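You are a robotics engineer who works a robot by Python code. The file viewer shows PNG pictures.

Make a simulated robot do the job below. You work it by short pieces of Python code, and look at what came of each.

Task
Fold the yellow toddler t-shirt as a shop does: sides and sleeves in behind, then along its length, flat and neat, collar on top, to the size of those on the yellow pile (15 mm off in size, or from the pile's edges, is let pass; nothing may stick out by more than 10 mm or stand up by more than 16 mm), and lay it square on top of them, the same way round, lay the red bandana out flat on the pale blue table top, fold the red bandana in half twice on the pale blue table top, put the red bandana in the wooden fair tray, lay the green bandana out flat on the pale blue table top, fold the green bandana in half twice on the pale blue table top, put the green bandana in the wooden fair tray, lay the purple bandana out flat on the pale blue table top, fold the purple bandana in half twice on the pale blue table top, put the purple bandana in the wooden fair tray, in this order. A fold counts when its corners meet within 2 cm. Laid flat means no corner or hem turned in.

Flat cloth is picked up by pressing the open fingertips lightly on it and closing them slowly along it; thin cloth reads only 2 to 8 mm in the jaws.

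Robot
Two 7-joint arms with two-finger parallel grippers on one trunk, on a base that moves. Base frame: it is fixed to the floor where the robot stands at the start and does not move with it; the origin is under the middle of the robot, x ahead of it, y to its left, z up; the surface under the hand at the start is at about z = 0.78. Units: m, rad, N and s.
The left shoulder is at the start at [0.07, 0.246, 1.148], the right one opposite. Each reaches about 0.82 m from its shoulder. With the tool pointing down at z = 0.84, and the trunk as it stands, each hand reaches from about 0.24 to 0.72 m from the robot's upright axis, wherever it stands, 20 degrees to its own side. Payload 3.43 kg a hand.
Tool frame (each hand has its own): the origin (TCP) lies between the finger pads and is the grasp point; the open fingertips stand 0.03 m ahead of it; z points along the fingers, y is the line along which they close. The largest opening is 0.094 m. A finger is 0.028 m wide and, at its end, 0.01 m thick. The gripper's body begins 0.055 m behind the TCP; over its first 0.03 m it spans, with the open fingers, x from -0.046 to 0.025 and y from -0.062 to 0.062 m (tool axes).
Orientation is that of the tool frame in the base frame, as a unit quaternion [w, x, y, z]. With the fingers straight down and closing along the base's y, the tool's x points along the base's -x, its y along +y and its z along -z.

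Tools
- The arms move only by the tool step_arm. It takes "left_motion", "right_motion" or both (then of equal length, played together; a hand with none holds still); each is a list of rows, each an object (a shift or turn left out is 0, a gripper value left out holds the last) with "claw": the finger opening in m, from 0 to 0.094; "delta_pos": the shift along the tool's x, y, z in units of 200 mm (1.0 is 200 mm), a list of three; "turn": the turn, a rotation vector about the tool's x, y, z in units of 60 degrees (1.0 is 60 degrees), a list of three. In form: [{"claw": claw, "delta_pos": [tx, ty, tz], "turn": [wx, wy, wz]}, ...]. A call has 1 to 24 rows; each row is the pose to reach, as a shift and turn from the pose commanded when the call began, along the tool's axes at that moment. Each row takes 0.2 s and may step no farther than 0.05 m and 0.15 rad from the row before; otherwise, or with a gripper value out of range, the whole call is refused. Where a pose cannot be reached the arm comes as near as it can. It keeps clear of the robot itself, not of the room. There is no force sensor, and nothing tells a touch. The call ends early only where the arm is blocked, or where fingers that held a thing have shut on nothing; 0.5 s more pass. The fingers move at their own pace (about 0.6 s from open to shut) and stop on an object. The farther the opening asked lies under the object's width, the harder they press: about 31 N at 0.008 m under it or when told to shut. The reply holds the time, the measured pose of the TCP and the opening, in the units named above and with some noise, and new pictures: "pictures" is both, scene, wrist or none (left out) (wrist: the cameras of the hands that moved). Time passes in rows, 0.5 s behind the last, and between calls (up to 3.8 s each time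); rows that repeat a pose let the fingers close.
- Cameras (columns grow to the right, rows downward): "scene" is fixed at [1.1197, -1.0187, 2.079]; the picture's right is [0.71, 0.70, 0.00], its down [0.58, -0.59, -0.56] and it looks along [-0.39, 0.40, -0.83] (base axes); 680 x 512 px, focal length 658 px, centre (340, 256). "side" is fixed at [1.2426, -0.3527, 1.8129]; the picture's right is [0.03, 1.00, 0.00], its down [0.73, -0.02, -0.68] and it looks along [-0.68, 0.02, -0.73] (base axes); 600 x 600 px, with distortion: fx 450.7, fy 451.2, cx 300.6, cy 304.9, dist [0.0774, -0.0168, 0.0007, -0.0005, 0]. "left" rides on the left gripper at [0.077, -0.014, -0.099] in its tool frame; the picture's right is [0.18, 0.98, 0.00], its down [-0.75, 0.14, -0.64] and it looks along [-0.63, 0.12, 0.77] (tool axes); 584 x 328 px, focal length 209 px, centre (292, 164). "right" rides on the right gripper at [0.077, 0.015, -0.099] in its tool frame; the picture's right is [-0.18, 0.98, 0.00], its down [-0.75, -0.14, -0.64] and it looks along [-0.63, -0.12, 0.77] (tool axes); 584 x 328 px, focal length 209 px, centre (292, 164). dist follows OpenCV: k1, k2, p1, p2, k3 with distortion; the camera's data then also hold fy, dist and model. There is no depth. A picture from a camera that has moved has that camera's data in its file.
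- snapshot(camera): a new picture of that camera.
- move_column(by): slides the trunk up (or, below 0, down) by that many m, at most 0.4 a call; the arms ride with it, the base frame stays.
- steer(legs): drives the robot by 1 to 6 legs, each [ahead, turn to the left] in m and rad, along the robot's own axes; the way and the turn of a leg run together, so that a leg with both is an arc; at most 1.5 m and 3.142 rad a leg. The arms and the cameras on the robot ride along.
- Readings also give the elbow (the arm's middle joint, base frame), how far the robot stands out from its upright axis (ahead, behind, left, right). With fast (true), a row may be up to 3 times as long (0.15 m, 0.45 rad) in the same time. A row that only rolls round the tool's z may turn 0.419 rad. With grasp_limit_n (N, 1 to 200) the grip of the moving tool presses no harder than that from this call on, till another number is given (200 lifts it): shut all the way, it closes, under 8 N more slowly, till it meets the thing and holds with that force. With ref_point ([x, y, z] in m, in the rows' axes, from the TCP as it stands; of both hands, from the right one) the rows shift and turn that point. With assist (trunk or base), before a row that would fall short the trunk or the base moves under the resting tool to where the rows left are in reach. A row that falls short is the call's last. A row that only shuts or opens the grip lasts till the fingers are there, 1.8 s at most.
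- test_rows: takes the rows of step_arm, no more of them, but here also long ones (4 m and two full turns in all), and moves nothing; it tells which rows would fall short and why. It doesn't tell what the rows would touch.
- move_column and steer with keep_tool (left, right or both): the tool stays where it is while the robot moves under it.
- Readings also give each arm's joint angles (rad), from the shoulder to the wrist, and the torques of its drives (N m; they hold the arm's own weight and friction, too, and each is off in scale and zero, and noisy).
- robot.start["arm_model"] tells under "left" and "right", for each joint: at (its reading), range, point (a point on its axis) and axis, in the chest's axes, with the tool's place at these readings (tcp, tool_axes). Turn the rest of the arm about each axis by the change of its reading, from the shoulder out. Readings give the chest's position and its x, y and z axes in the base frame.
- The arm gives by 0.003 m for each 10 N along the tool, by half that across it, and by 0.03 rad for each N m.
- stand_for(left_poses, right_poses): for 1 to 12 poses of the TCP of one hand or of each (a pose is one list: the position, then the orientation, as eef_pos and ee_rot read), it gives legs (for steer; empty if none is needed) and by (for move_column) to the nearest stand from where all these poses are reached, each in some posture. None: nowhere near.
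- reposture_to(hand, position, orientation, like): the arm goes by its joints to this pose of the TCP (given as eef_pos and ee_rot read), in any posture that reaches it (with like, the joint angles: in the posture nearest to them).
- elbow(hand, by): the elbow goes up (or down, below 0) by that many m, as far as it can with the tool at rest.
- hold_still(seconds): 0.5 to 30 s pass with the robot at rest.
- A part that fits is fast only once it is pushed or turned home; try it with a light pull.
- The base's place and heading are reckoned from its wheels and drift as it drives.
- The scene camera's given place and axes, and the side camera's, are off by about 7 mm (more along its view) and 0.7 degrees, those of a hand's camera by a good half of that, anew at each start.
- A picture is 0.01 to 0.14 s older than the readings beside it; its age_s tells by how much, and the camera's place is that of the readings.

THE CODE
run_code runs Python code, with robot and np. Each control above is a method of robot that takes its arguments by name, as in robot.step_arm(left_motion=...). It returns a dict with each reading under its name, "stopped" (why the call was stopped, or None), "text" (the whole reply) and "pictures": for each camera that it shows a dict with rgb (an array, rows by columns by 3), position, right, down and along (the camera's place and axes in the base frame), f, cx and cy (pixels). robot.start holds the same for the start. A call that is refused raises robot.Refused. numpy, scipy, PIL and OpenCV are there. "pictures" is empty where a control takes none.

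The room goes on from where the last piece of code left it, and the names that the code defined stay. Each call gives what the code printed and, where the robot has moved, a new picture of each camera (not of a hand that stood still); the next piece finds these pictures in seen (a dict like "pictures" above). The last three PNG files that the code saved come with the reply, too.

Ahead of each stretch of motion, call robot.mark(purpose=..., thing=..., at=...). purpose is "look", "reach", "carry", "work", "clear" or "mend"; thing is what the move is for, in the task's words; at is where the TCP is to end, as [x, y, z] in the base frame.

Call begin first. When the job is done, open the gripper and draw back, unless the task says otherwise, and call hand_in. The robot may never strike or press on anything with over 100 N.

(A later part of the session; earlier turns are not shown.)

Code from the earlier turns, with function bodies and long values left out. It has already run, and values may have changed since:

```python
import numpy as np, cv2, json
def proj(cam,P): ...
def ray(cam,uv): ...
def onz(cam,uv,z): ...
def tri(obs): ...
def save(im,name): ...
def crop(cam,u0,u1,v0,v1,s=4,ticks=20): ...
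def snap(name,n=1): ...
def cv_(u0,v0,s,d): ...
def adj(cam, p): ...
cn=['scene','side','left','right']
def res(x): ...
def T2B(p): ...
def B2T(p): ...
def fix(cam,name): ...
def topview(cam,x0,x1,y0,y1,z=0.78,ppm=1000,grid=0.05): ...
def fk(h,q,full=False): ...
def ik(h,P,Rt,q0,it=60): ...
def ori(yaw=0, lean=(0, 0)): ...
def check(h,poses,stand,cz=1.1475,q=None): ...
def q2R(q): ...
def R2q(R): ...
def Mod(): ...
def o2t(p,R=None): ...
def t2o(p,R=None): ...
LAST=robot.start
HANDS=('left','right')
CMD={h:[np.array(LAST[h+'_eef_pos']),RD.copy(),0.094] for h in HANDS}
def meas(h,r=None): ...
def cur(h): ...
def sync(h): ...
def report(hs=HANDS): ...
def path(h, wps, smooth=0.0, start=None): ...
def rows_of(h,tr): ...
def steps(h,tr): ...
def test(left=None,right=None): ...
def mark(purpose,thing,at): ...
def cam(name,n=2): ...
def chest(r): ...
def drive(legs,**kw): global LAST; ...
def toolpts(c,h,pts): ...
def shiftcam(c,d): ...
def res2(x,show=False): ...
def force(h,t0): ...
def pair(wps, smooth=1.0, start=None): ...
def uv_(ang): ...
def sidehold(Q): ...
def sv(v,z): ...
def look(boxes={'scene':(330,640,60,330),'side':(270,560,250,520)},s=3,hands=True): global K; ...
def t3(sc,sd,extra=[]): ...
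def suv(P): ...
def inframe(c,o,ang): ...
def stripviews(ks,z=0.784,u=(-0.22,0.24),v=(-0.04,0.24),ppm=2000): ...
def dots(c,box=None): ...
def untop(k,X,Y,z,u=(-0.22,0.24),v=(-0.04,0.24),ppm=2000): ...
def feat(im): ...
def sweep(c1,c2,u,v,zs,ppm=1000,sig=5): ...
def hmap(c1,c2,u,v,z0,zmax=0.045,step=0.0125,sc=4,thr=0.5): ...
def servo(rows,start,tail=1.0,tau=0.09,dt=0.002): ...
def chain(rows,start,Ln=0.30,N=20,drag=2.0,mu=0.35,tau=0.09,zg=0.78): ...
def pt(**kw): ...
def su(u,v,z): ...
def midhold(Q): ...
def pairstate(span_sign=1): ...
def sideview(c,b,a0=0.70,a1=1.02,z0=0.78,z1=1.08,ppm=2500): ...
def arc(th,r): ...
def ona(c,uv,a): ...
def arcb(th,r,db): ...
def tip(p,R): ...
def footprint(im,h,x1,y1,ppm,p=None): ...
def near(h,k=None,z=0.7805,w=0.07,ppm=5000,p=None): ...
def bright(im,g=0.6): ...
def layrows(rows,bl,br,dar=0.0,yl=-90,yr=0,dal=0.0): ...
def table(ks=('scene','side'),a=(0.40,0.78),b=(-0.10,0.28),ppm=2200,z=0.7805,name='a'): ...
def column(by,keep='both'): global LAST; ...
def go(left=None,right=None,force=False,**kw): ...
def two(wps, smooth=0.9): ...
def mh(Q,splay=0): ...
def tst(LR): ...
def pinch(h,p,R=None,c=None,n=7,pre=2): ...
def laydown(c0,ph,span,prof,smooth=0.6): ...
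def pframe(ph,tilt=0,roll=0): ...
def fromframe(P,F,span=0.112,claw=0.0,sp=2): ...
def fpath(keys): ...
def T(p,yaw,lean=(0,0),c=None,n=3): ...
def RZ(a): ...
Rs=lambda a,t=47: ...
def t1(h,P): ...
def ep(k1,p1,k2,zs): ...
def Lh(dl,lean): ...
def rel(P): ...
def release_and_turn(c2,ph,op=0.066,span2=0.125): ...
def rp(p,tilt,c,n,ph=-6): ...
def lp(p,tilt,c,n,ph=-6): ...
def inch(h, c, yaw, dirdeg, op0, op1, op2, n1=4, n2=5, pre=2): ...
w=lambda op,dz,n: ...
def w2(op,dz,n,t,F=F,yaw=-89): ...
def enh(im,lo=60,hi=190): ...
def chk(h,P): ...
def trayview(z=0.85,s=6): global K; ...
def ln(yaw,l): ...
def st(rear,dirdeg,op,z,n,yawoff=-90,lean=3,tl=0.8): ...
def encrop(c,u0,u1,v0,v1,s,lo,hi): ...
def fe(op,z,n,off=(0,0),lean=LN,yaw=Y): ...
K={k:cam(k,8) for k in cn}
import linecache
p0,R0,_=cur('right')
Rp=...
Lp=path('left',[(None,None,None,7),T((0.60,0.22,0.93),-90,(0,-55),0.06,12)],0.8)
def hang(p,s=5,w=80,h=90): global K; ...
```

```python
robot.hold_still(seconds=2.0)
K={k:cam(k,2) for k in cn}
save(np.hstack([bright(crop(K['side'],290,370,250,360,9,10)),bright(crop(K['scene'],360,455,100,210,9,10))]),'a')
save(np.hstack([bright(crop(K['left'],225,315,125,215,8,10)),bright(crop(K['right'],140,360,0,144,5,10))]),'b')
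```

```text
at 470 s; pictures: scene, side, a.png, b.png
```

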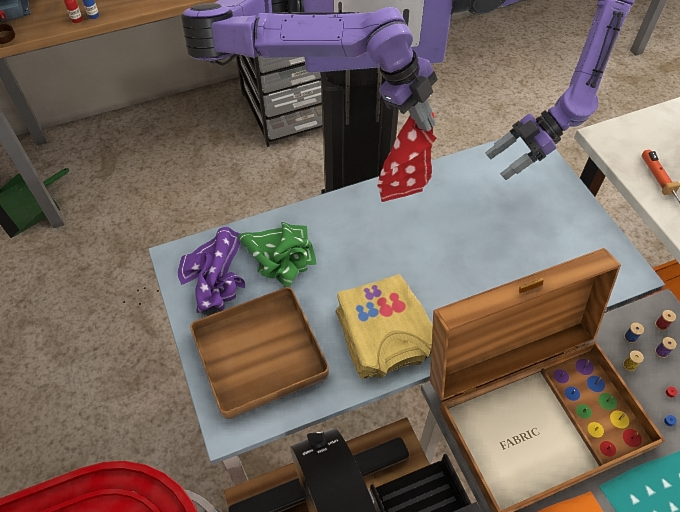

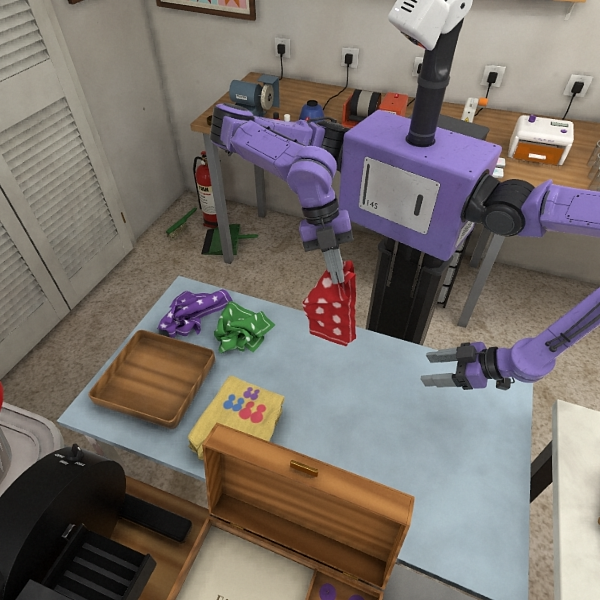

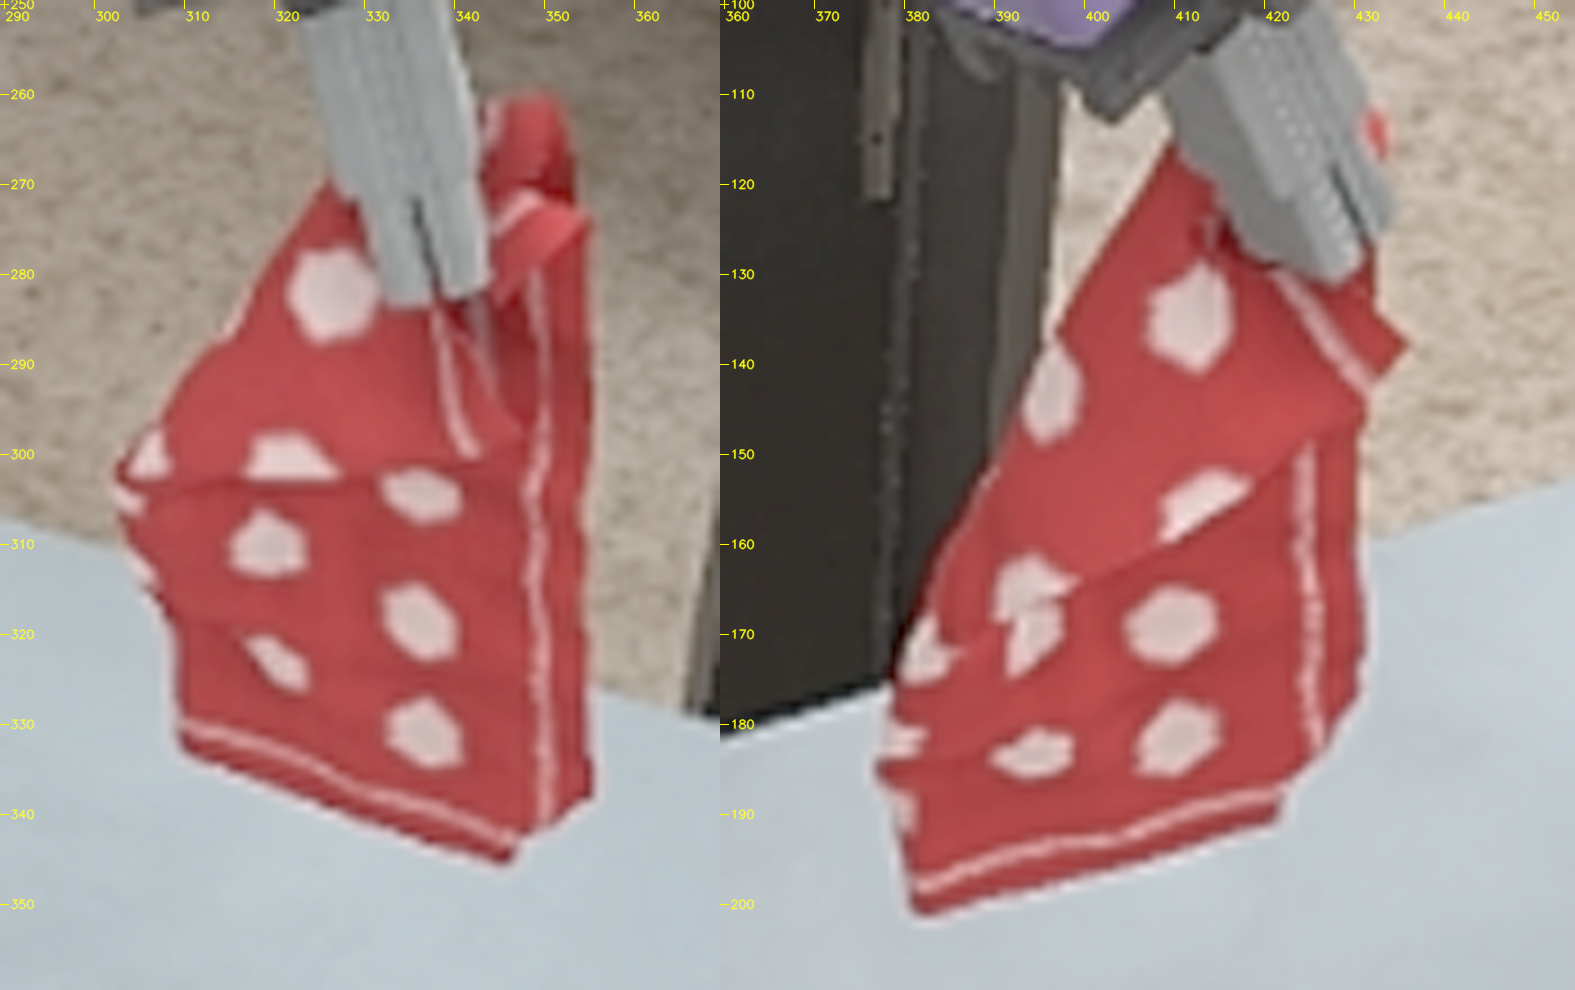

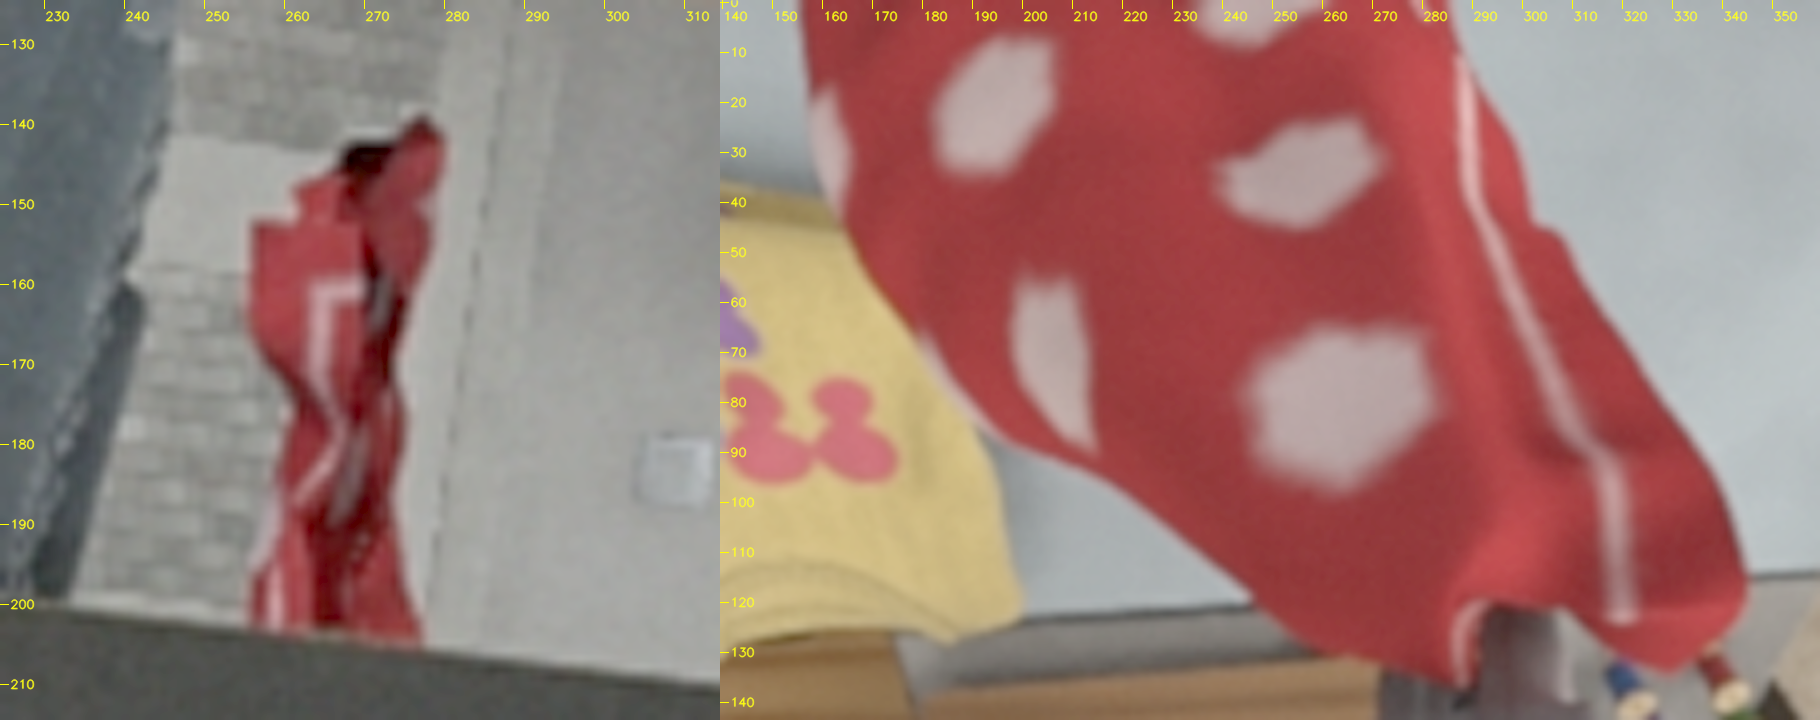

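```python
for s_,c_,l_ in [((346.3,346),(421,191),(277,140)),((355.3,338.5),(430.5,177),None),((309.5,333),(381,202),None),((302.5,303),(379,173),None),((348,297.5),(436,138),None)]:
    o=[(K['side'],np.array(s_)+.5),(K['scene'],np.array(c_)+.5)]
    P_,e=tri(o);print(np.round(P_,4),e,np.round(proj(K['left'],P_),1))
print(np.round(K['left']['position'],3))
```

```text
[0.5994 0.0297 0.9256] [array([-0.,  0.]), array([-0., -0.])] [277.9 137.7]
[0.5995 0.0491 0.9649] [array([ 0.1, -0.1]), array([0. , 0.2])] [274.8 162.6]
[ 0.5952 -0.0684  0.9266] [array([-0.1,  0.1]), array([-0. , -0.2])] [273.9 139.9]
[ 0.6061 -0.0841  1.0424] [array([-0. ,  0.1]), array([-0. , -0.1])] [271.2 193.4]
[0.6298 0.0262 1.1262] [array([-0.1,  0.2]), array([-0. , -0.3])] [278.6 257.3]
[0.588 0.37  0.942]
at 470 s; pictures: none, as the robot has not moved
```

```python
Rg=RZ(15)@ori(-90,(0,-68))
tg=np.array([0.562,0.085,0.958])
Lp=path('left',[(tip(tg,Rg),Rg,0.04,7)],0)
print(t1('left',Lp),chk('left',Lp),Rg[:,2])
mark('mend','red bandana',Lp[-1][0]);go(Lp)
K={k:cam(k,3) for k in cn}
save(bright(crop(K['left'],170,410,60,220,6,10)),'b')
save(np.hstack([bright(crop(K['side'],290,400,270,360,8,10)),bright(crop(K['scene'],360,470,130,220,8,10))]),'a')
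```

```text
every row is in reach [0.02  0.049] [ 0.23997284 -0.89559083 -0.37460659]
left at [0.555  0.112  0.9691] off mm [ 0.2  0.1 -0.1] rot [ 0.002  0.004 -0.006] grip 0.04 q [ 2.88  1.58 -0.44  2.48  0.59 -0.01 -2.74]
at 472 s; pictures: scene, left, side, b.png, a.png
```

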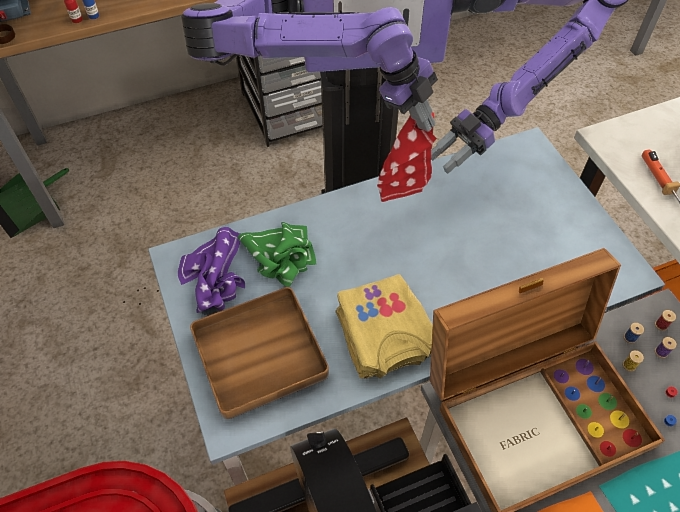

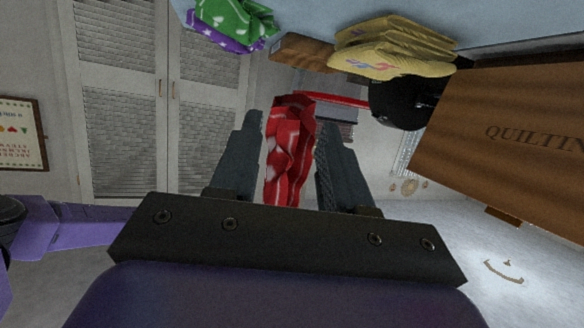

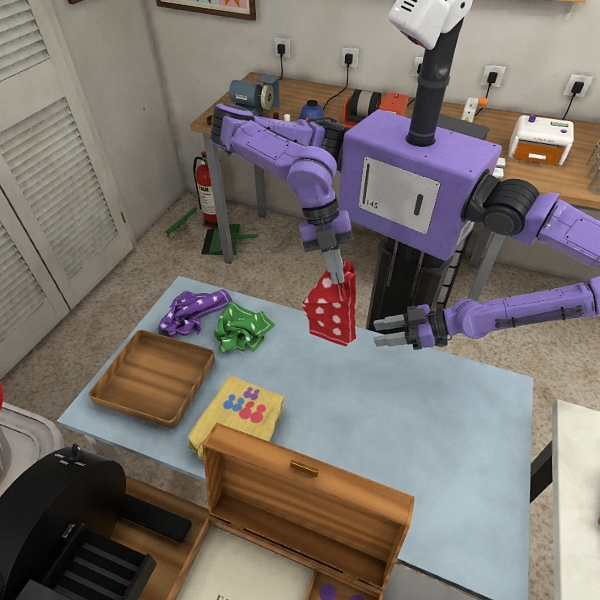

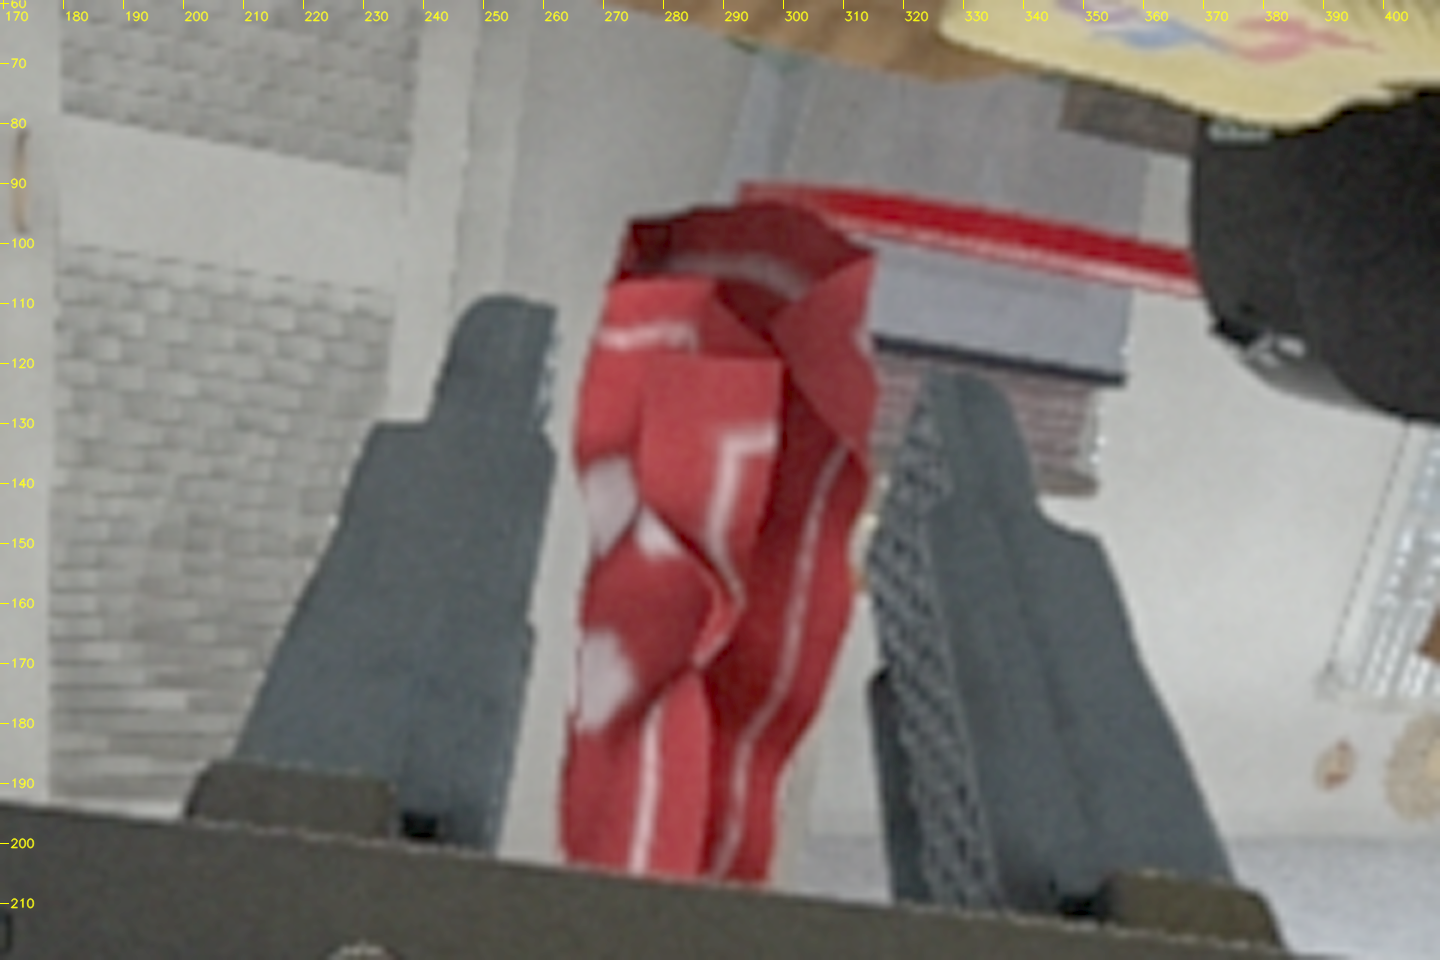

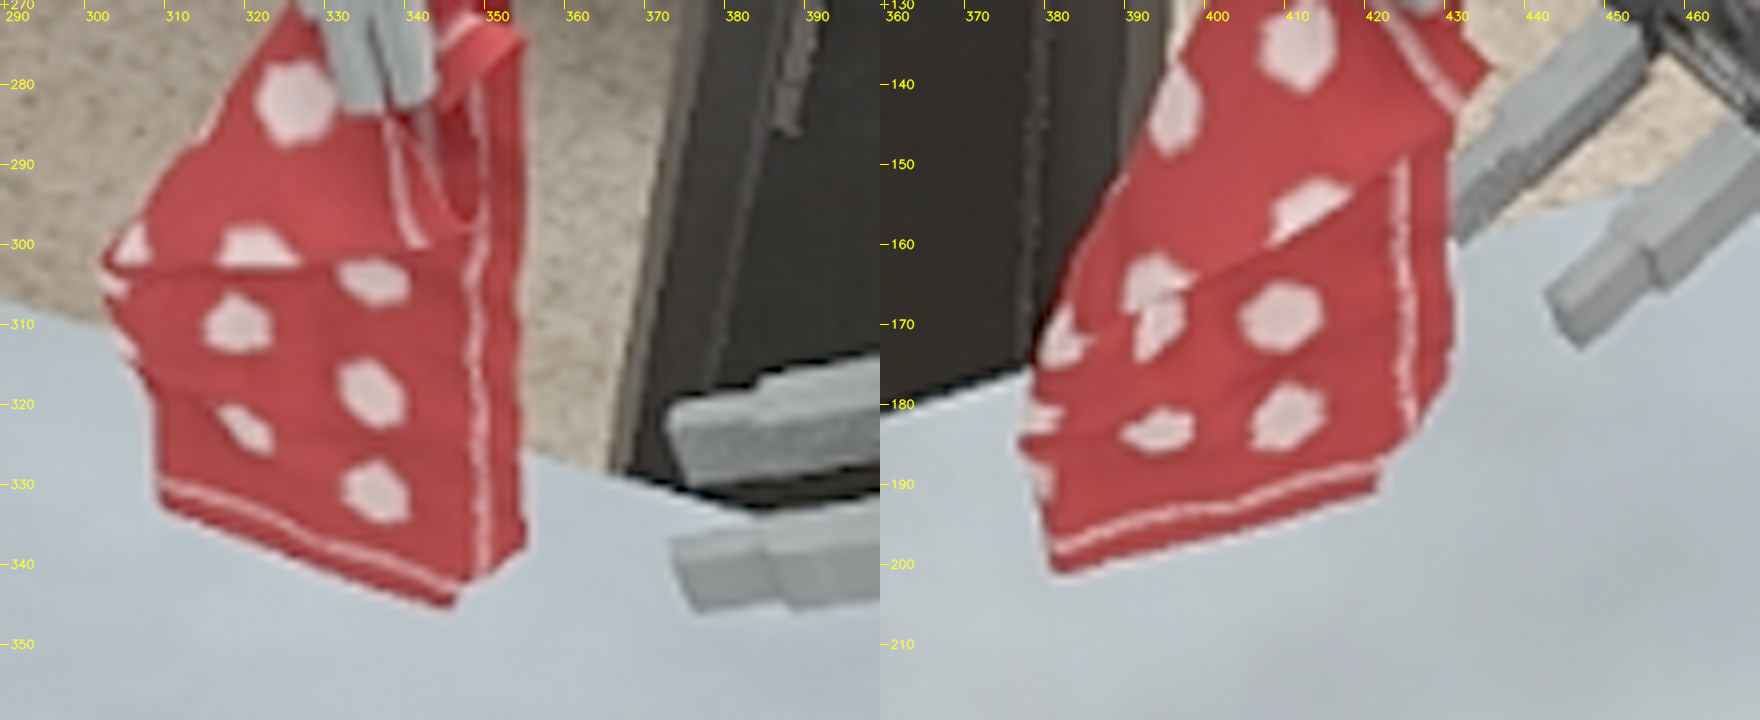

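```python
def onplane(c,uv,ax,val):
    r=ray(c,np.array(uv,float)+.5);t=(val-c['position'][ax])/r[ax];return c['position']+r*t
print(np.round(K['left']['position'],4))
for P_ in [(0.5994,0.0297,0.9256),(0.5995,0.0491,0.9649)]: print(np.round(proj(K['left'],P_)-.5,1))
for uv in [(314,138),(311,160),(305,173),(300,185),(297,203)]:
    best=None
    for b in np.arange(0.02,0.07,0.0005):
        P_=onplane(K['left'],uv,1,b);e=proj(K['side'],P_)[0]-.5-354.7
        if best is None or abs(e)<abs(best[0]):best=(e,P_)
    print(uv,np.round(best[1],4))
for uv in [(276,119),(300,119),(275,143),(292,160),(285,171),(288,185),(297,114)]:
    print(uv,[np.round(onplane(K['left'],uv,1,b),3) for b in(0.02,0.04)])
print(robot.start['arm_model']['left'] if False else [ (j['range']) for j in robot.start['arm_model']['left']['joints']] if 'joints' in robot.start['arm_model']['left'] else robot.start['arm_model']['left'].keys())
```

```text
[0.5121 0.2254 0.9359]
[312.7  93.1]
[312.7 137.2]
(314, 138) [0.6015 0.048  0.9657]
(311, 160) [0.6041 0.0465 0.988 ]
(305, 173) [0.6015 0.0445 1.0028]
(300, 185) [0.5997 0.0425 1.0171]
(297, 203) [0.6012 0.041  1.039 ]
(276, 119) [array([0.57 , 0.02 , 0.956]), array([0.564, 0.04 , 0.954])]
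(300, 119) [array([0.595, 0.02 , 0.953]), array([0.587, 0.04 , 0.951])]
(275, 143) [array([0.573, 0.02 , 0.981]), array([0.567, 0.04 , 0.976])]
(292, 160) [array([0.595, 0.02 , 0.997]), array([0.587, 0.04 , 0.991])]
(285, 171) [array([0.589, 0.02 , 1.011]), array([0.582, 0.04 , 1.003])]
(288, 185) [array([0.596, 0.02 , 1.028]), array([0.588, 0.04 , 1.019])]
(297, 114) [array([0.591, 0.02 , 0.948]), array([0.583, 0.04 , 0.947])]
dict_keys(['at', 'range', 'point', 'axis', 'slides', 'tcp', 'tool_axes'])
at 472 s; pictures: none, as the robot has not moved
```

```python
print(robot.start['arm_model']['left']['range'],robot.start['arm_model']['right']['range'])
Rg=RZ(9)@ori(-90,(0,-82))
Lp=path('left',[(tip((0.603,0.062,0.986),Rg),Rg,0.024,5),(tip((0.6125,0.02,0.982),Rg),Rg,0.024,4)],0.4)
print(t1('left',Lp),chk('left',Lp))
go(Lp)
K={k:cam(k,3) for k in cn}
save(bright(crop(K['left'],170,410,40,210,6,10)),'b')
save(np.hstack([bright(crop(K['side'],290,400,270,360,8,10)),bright(crop(K['scene'],360,470,130,220,8,10))]),'a')
```

```text
[[-1.15192, 2.96706], [-0.40143, 2.56563], [-2.56563, 2.56563], [0.03491, 2.51327], [-2.86234, 2.86234], [-2.86234, 2.86234], [-3.00197, 3.00197]] [[-1.15192, 2.96706], [-0.40143, 2.56563], [-2.56563, 2.56563], [0.03491, 2.51327], [-2.86234, 2.86234], [-2.86234, 2.86234], [-3.00197, 3.00197]]
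every row is in reach [0.011 0.053]
left at [0.6076 0.0496 0.9847] off mm [-0.2  0.2 -1.5] rot [ 0.003  0.005 -0.012] grip 0.0238 q [ 2.96  2.43 -0.25  2.19 -1.22 -0.76 -0.89]
at 478 s; pictures: scene, left, side, b.png, a.png
```

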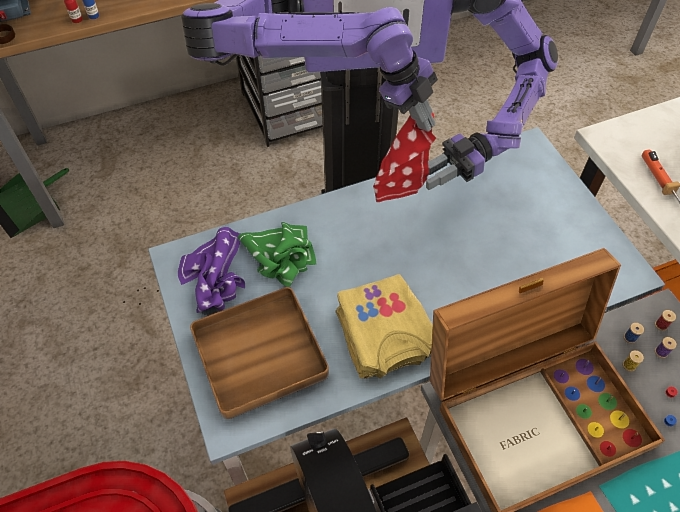

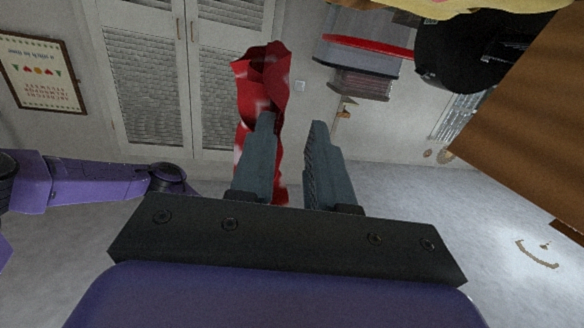

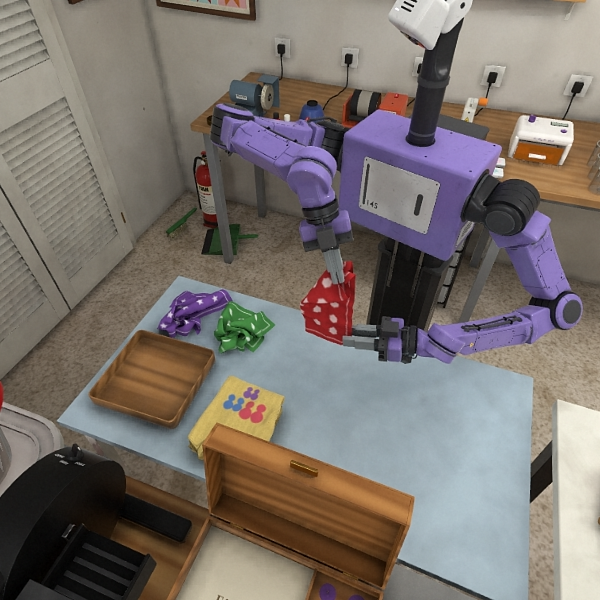

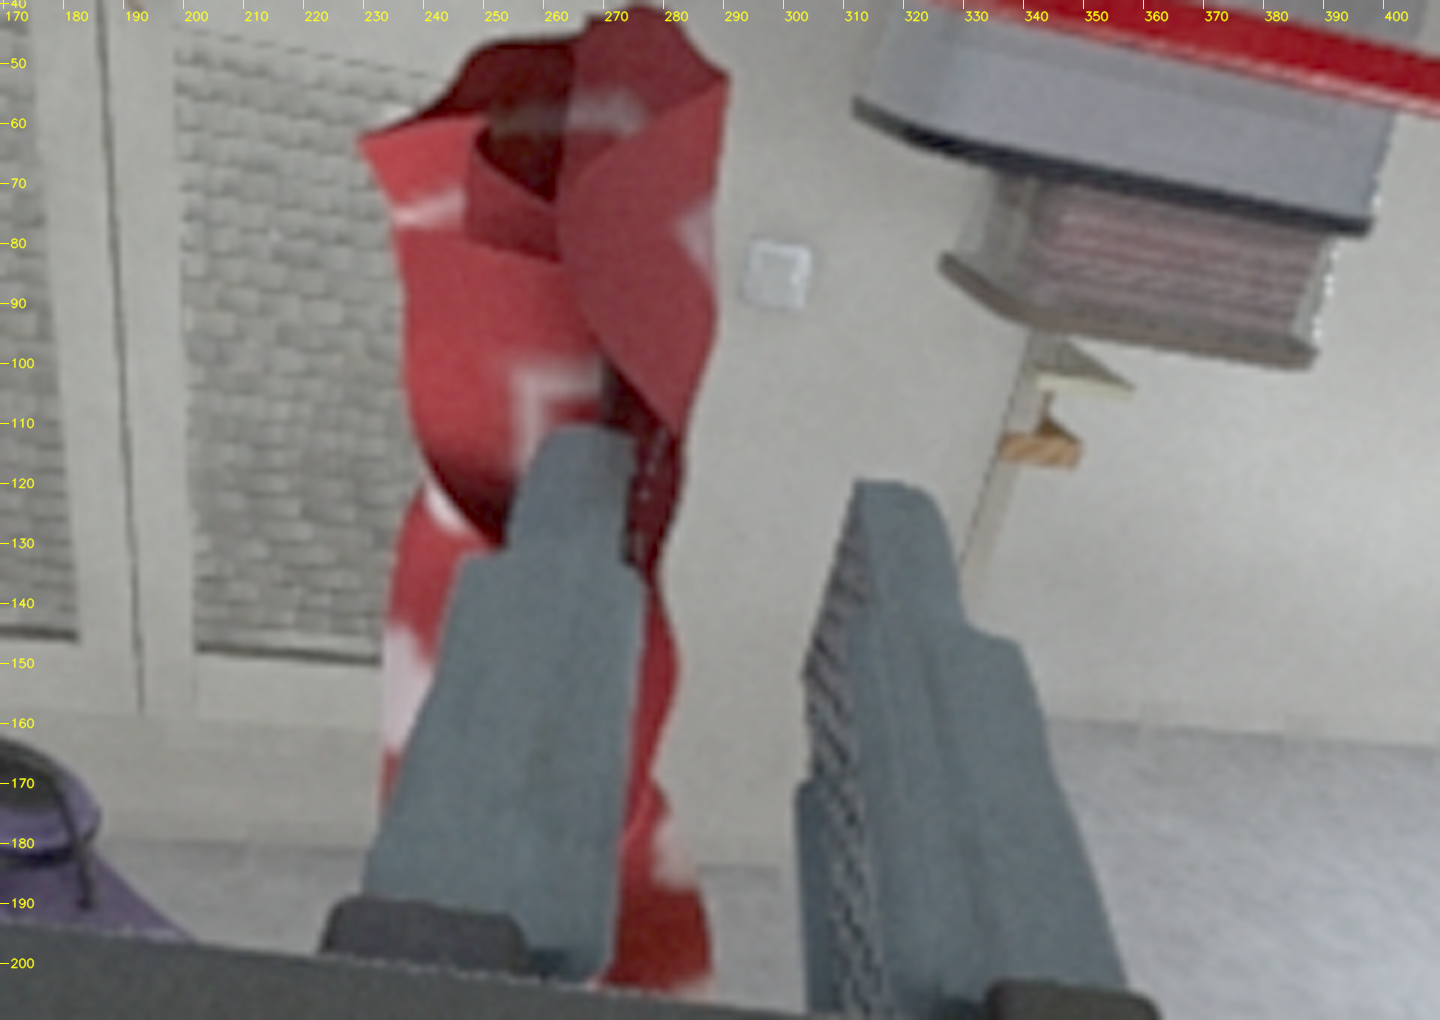

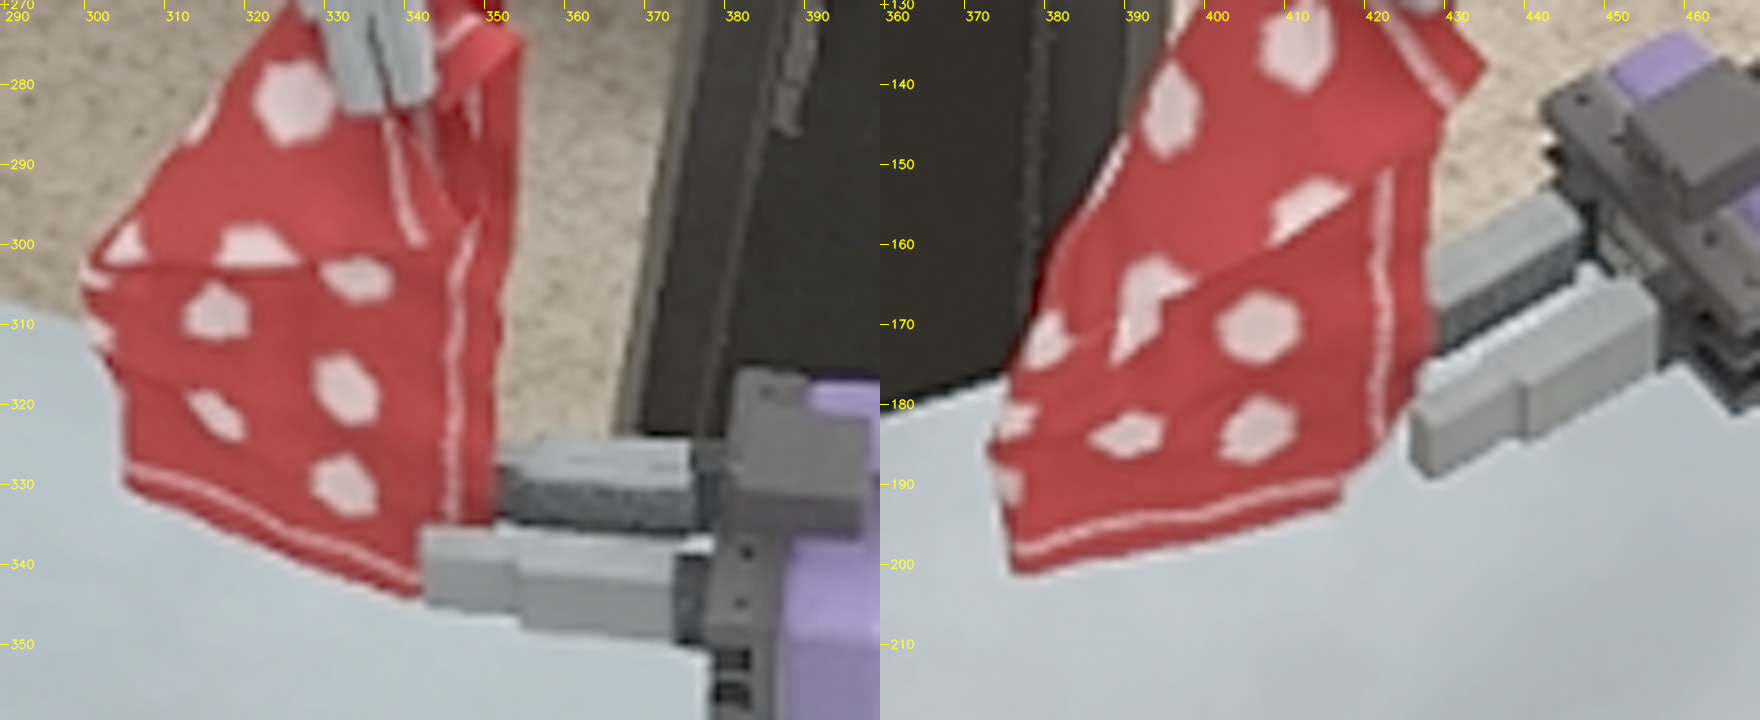

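```python
Lp=path('left',[(tip((0.607,0.017,0.980),Rg),Rg,0.012,3),(tip((0.605,0.017,0.962),Rg),Rg,0.008,3),(tip((0.603,0.019,0.942),Rg),Rg,0.008,4)],0)
print(t1('left',Lp),chk('left',Lp))
go(Lp)
K={k:cam(k,3) for k in cn}
save(bright(crop(K['left'],170,410,40,210,6,10)),'b')
save(np.hstack([bright(crop(K['side'],290,400,270,360,8,10)),bright(crop(K['scene'],360,470,130,220,8,10))]),'a')
```

```text
every row is in reach [0.006 0.   ]
left at [0.5988 0.0486 0.945 ] off mm [ 0.4  0.3 -1.2] rot [ 0.     0.006 -0.012] grip 0.0075 q [ 2.94  2.4  -0.34  2.12 -1.12 -0.67 -1.11]
at 481 s; pictures: scene, left, side, b.png, a.png
```

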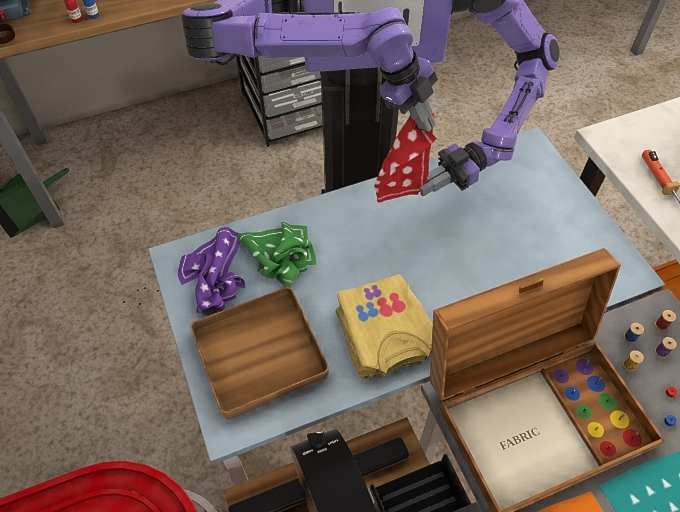

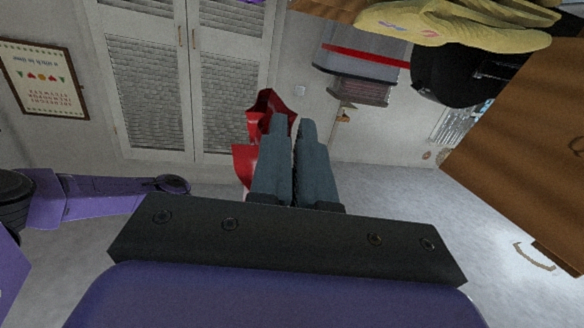

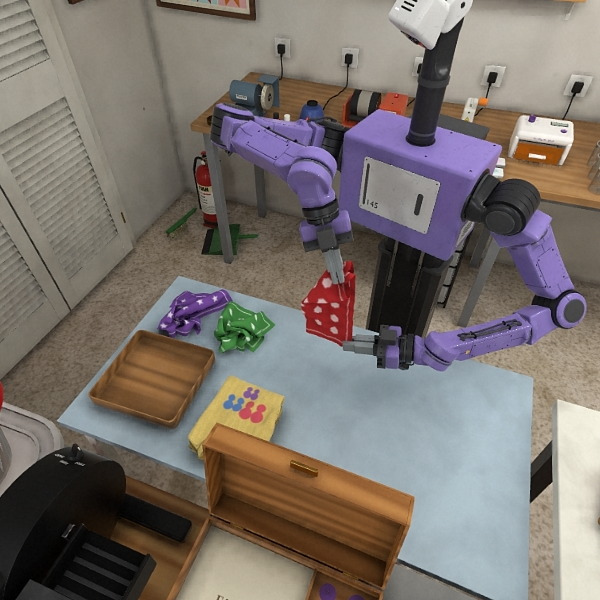

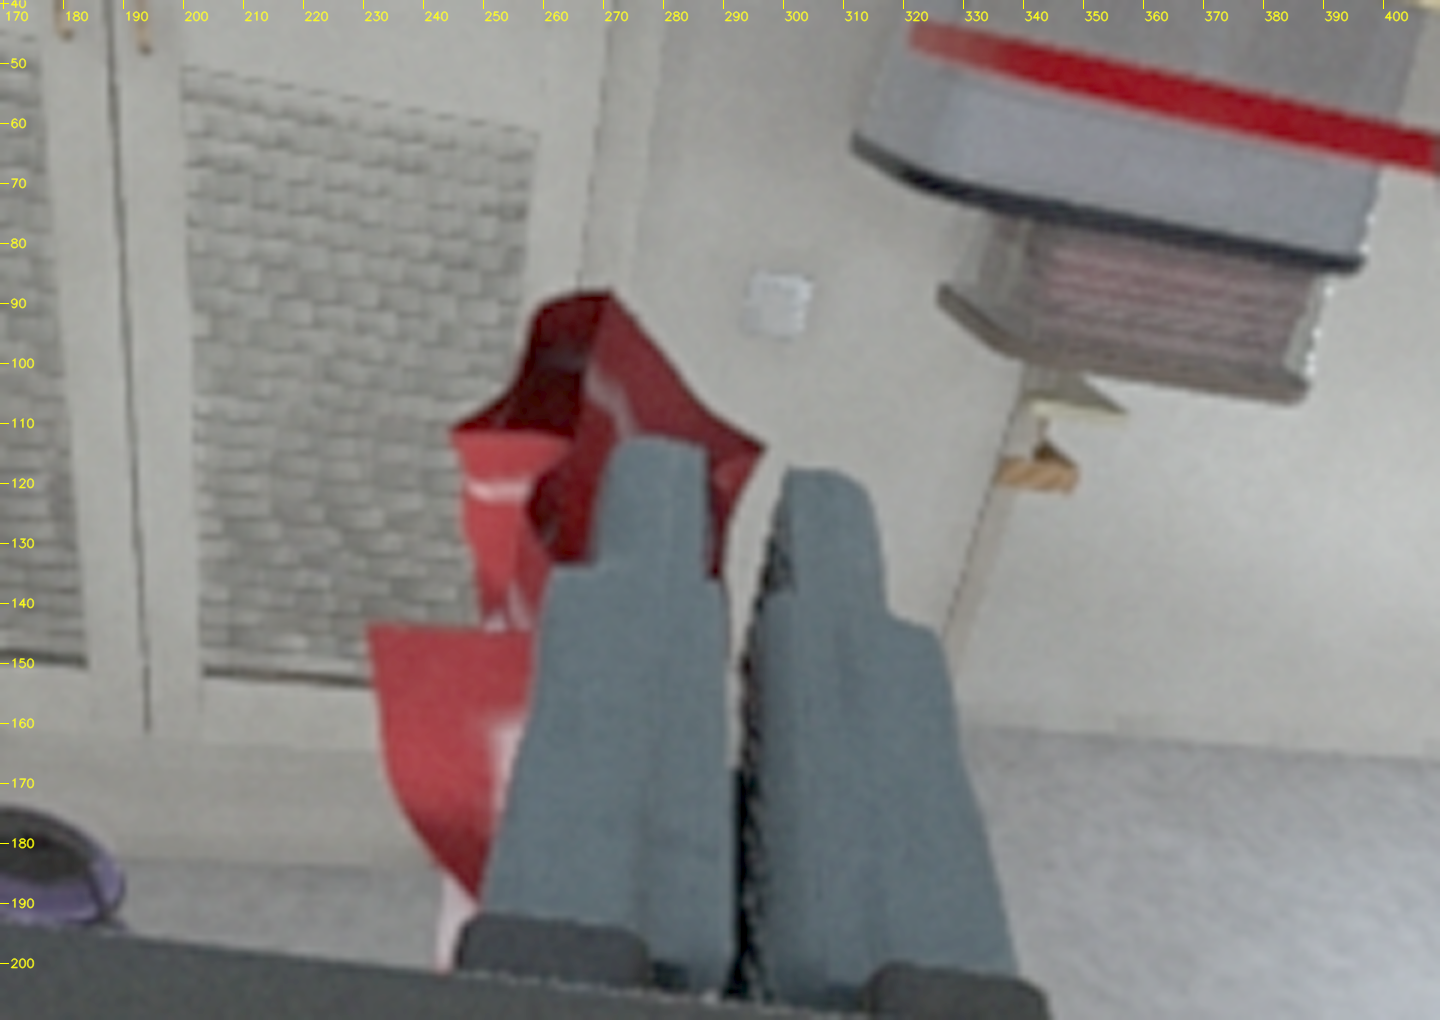

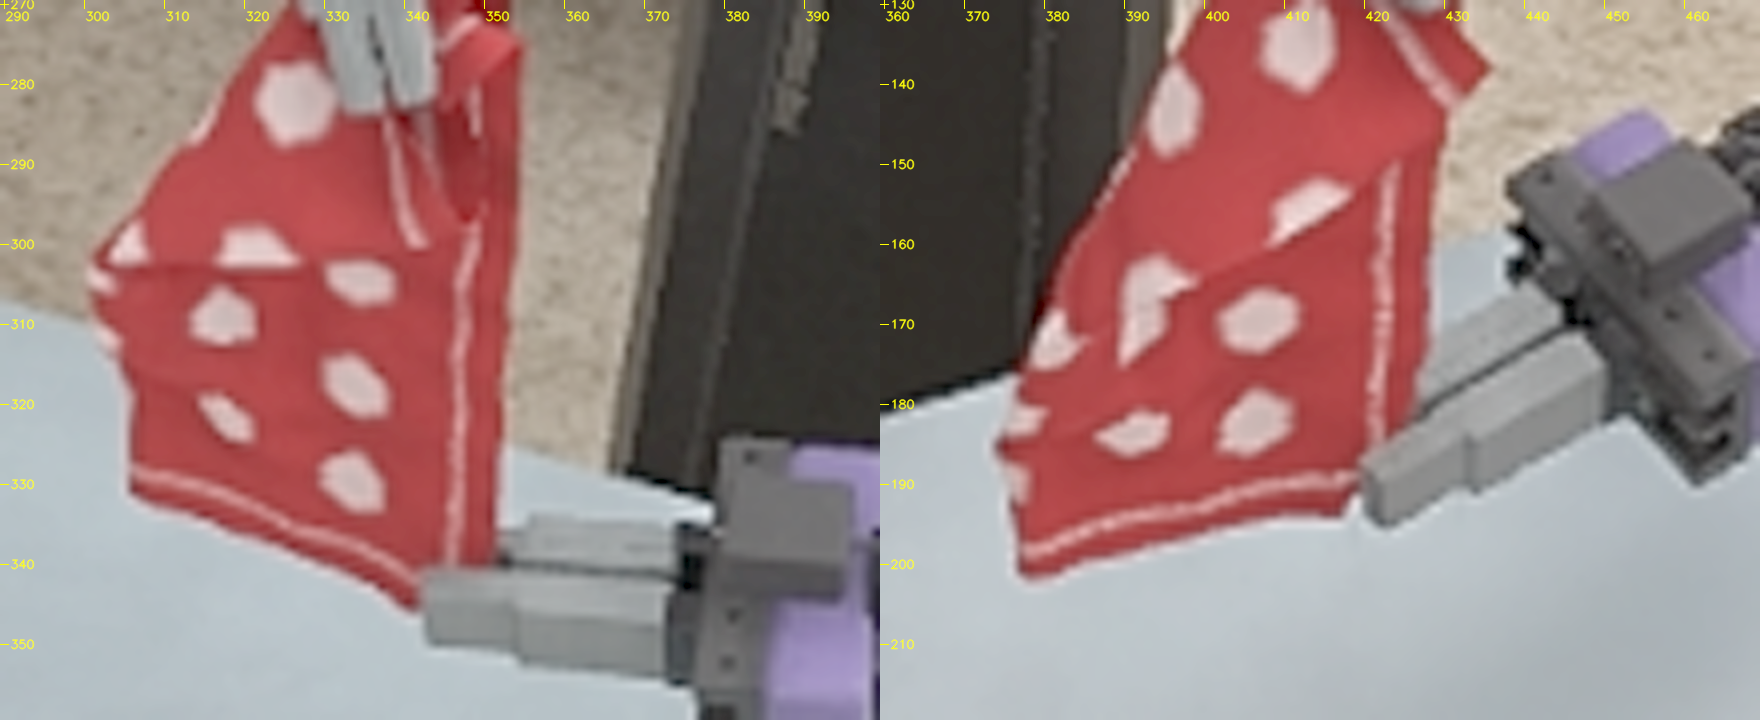

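```python
pr,Rr0,_=cur('right');cc=np.array([0.60,-0.01,0])
def yawed(a): 
    M=RZ(a);return (cc+M@(pr-cc),M@Rr0,0.0)
Rp=path('right',[(None,None,0.0,2)],0)+[yawed(-85*s) for s in (1-np.cos(np.linspace(0,np.pi,13)[1:]))/2]
Rg=RZ(3)@ori(-90,(0,-80))
Lp=path('left',[(tip((0.603,0.062,0.946),Rg),Rg,0.012,3),(tip((0.615,0.085,0.96),Rg),Rg,0.03,4),(tip((0.638,0.075,0.968),Rg),Rg,0.035,7)],0.5)
print(chk('right',Rp),tst((Lp,Rp))[:300])
mark('mend','red bandana',Lp[-1][0])
go(Lp,Rp)
robot.hold_still(seconds=1.0)
K={k:cam(k,2) for k in cn}
save(bright(crop(K['left'],170,410,40,210,6,10)),'b')
save(np.hstack([bright(crop(K['side'],290,400,270,370,8,10)),bright(crop(K['scene'],360,470,130,230,8,10))]),'a')
```

```text
[0.005 0.192] every row is in reach
Traceback (most recent call last):
  File "code200", line 9, in <module>
    go(Lp,Rp)
    ~~^^^^^^^
  File "code64", line 13, in go
    ok=_go(left,right,**kw)
  File "code8", line 59, in go
    LAST=robot.step_arm(**{h+'_motion':rows_of(h,t[i:i+24]) for h,t in trs.items()},**kw)
Refused: row 6 steps farther than a row can; nothing moved
at 481 s; pictures: scene, side
```

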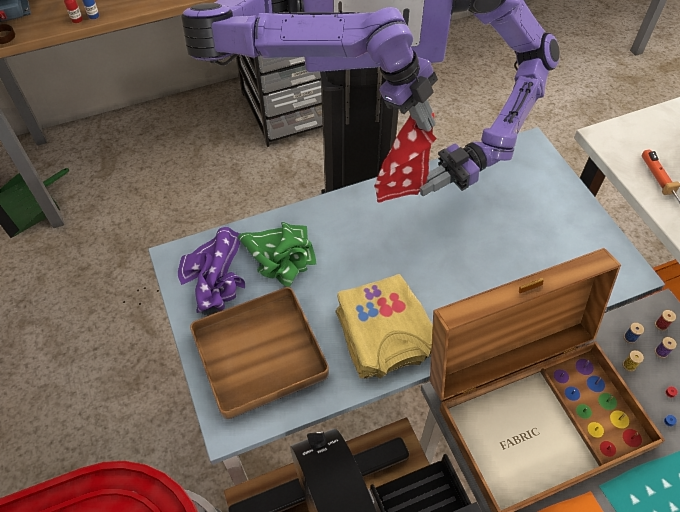

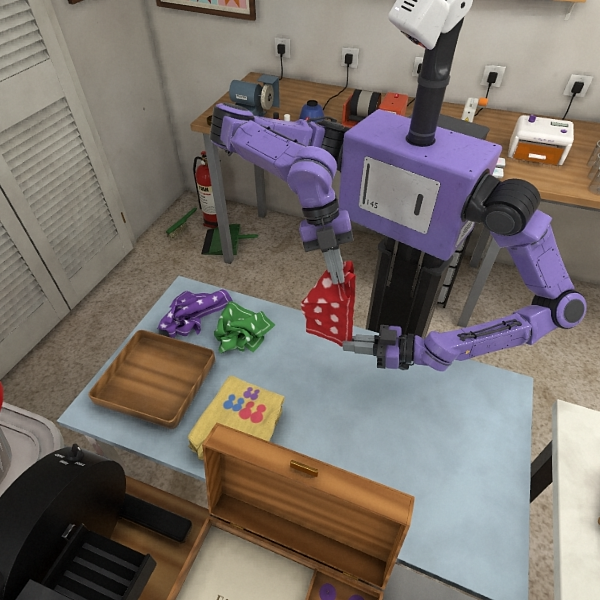

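```python
Rp=path('right',[(None,None,0.0,1)],0)+[yawed(-85*s) for s in (1-np.cos(np.linspace(0,np.pi,17)[1:]))/2]
Lp=path('left',[(tip((0.603,0.062,0.946),Rg),Rg,0.012,3),(tip((0.615,0.085,0.96),Rg),Rg,0.03,5),(tip((0.638,0.075,0.968),Rg),Rg,0.035,9)],0.5)
print(chk('right',Rp))
go(Lp,Rp)
robot.hold_still(seconds=1.0)
K={k:cam(k,2) for k in cn}
save(bright(crop(K['left'],170,410,40,210,6,10)),'b')
save(np.hstack([bright(crop(K['side'],290,400,270,370,8,10)),bright(crop(K['scene'],360,470,130,230,8,10))]),'a')
```

```text
[0.003 0.145]
left at [0.6369 0.1042 0.9716] off mm [ 0.4 -0.3 -1.6] rot [ 0.004  0.01  -0.007] grip 0.0354 q [ 2.96  2.48 -0.07  2.04 -0.95 -1.13 -0.93]
right at [ 0.6009 -0.0332  1.1951] off mm [ 0.   0.7 -2.1] rot [-0.005  0.001  0.001] grip 0.0017 q [ 2.52  0.23  1.16  1.84 -0.7  -1.49  2.7 ]
at 486 s; pictures: scene, right, left, side, b.png, a.png
```

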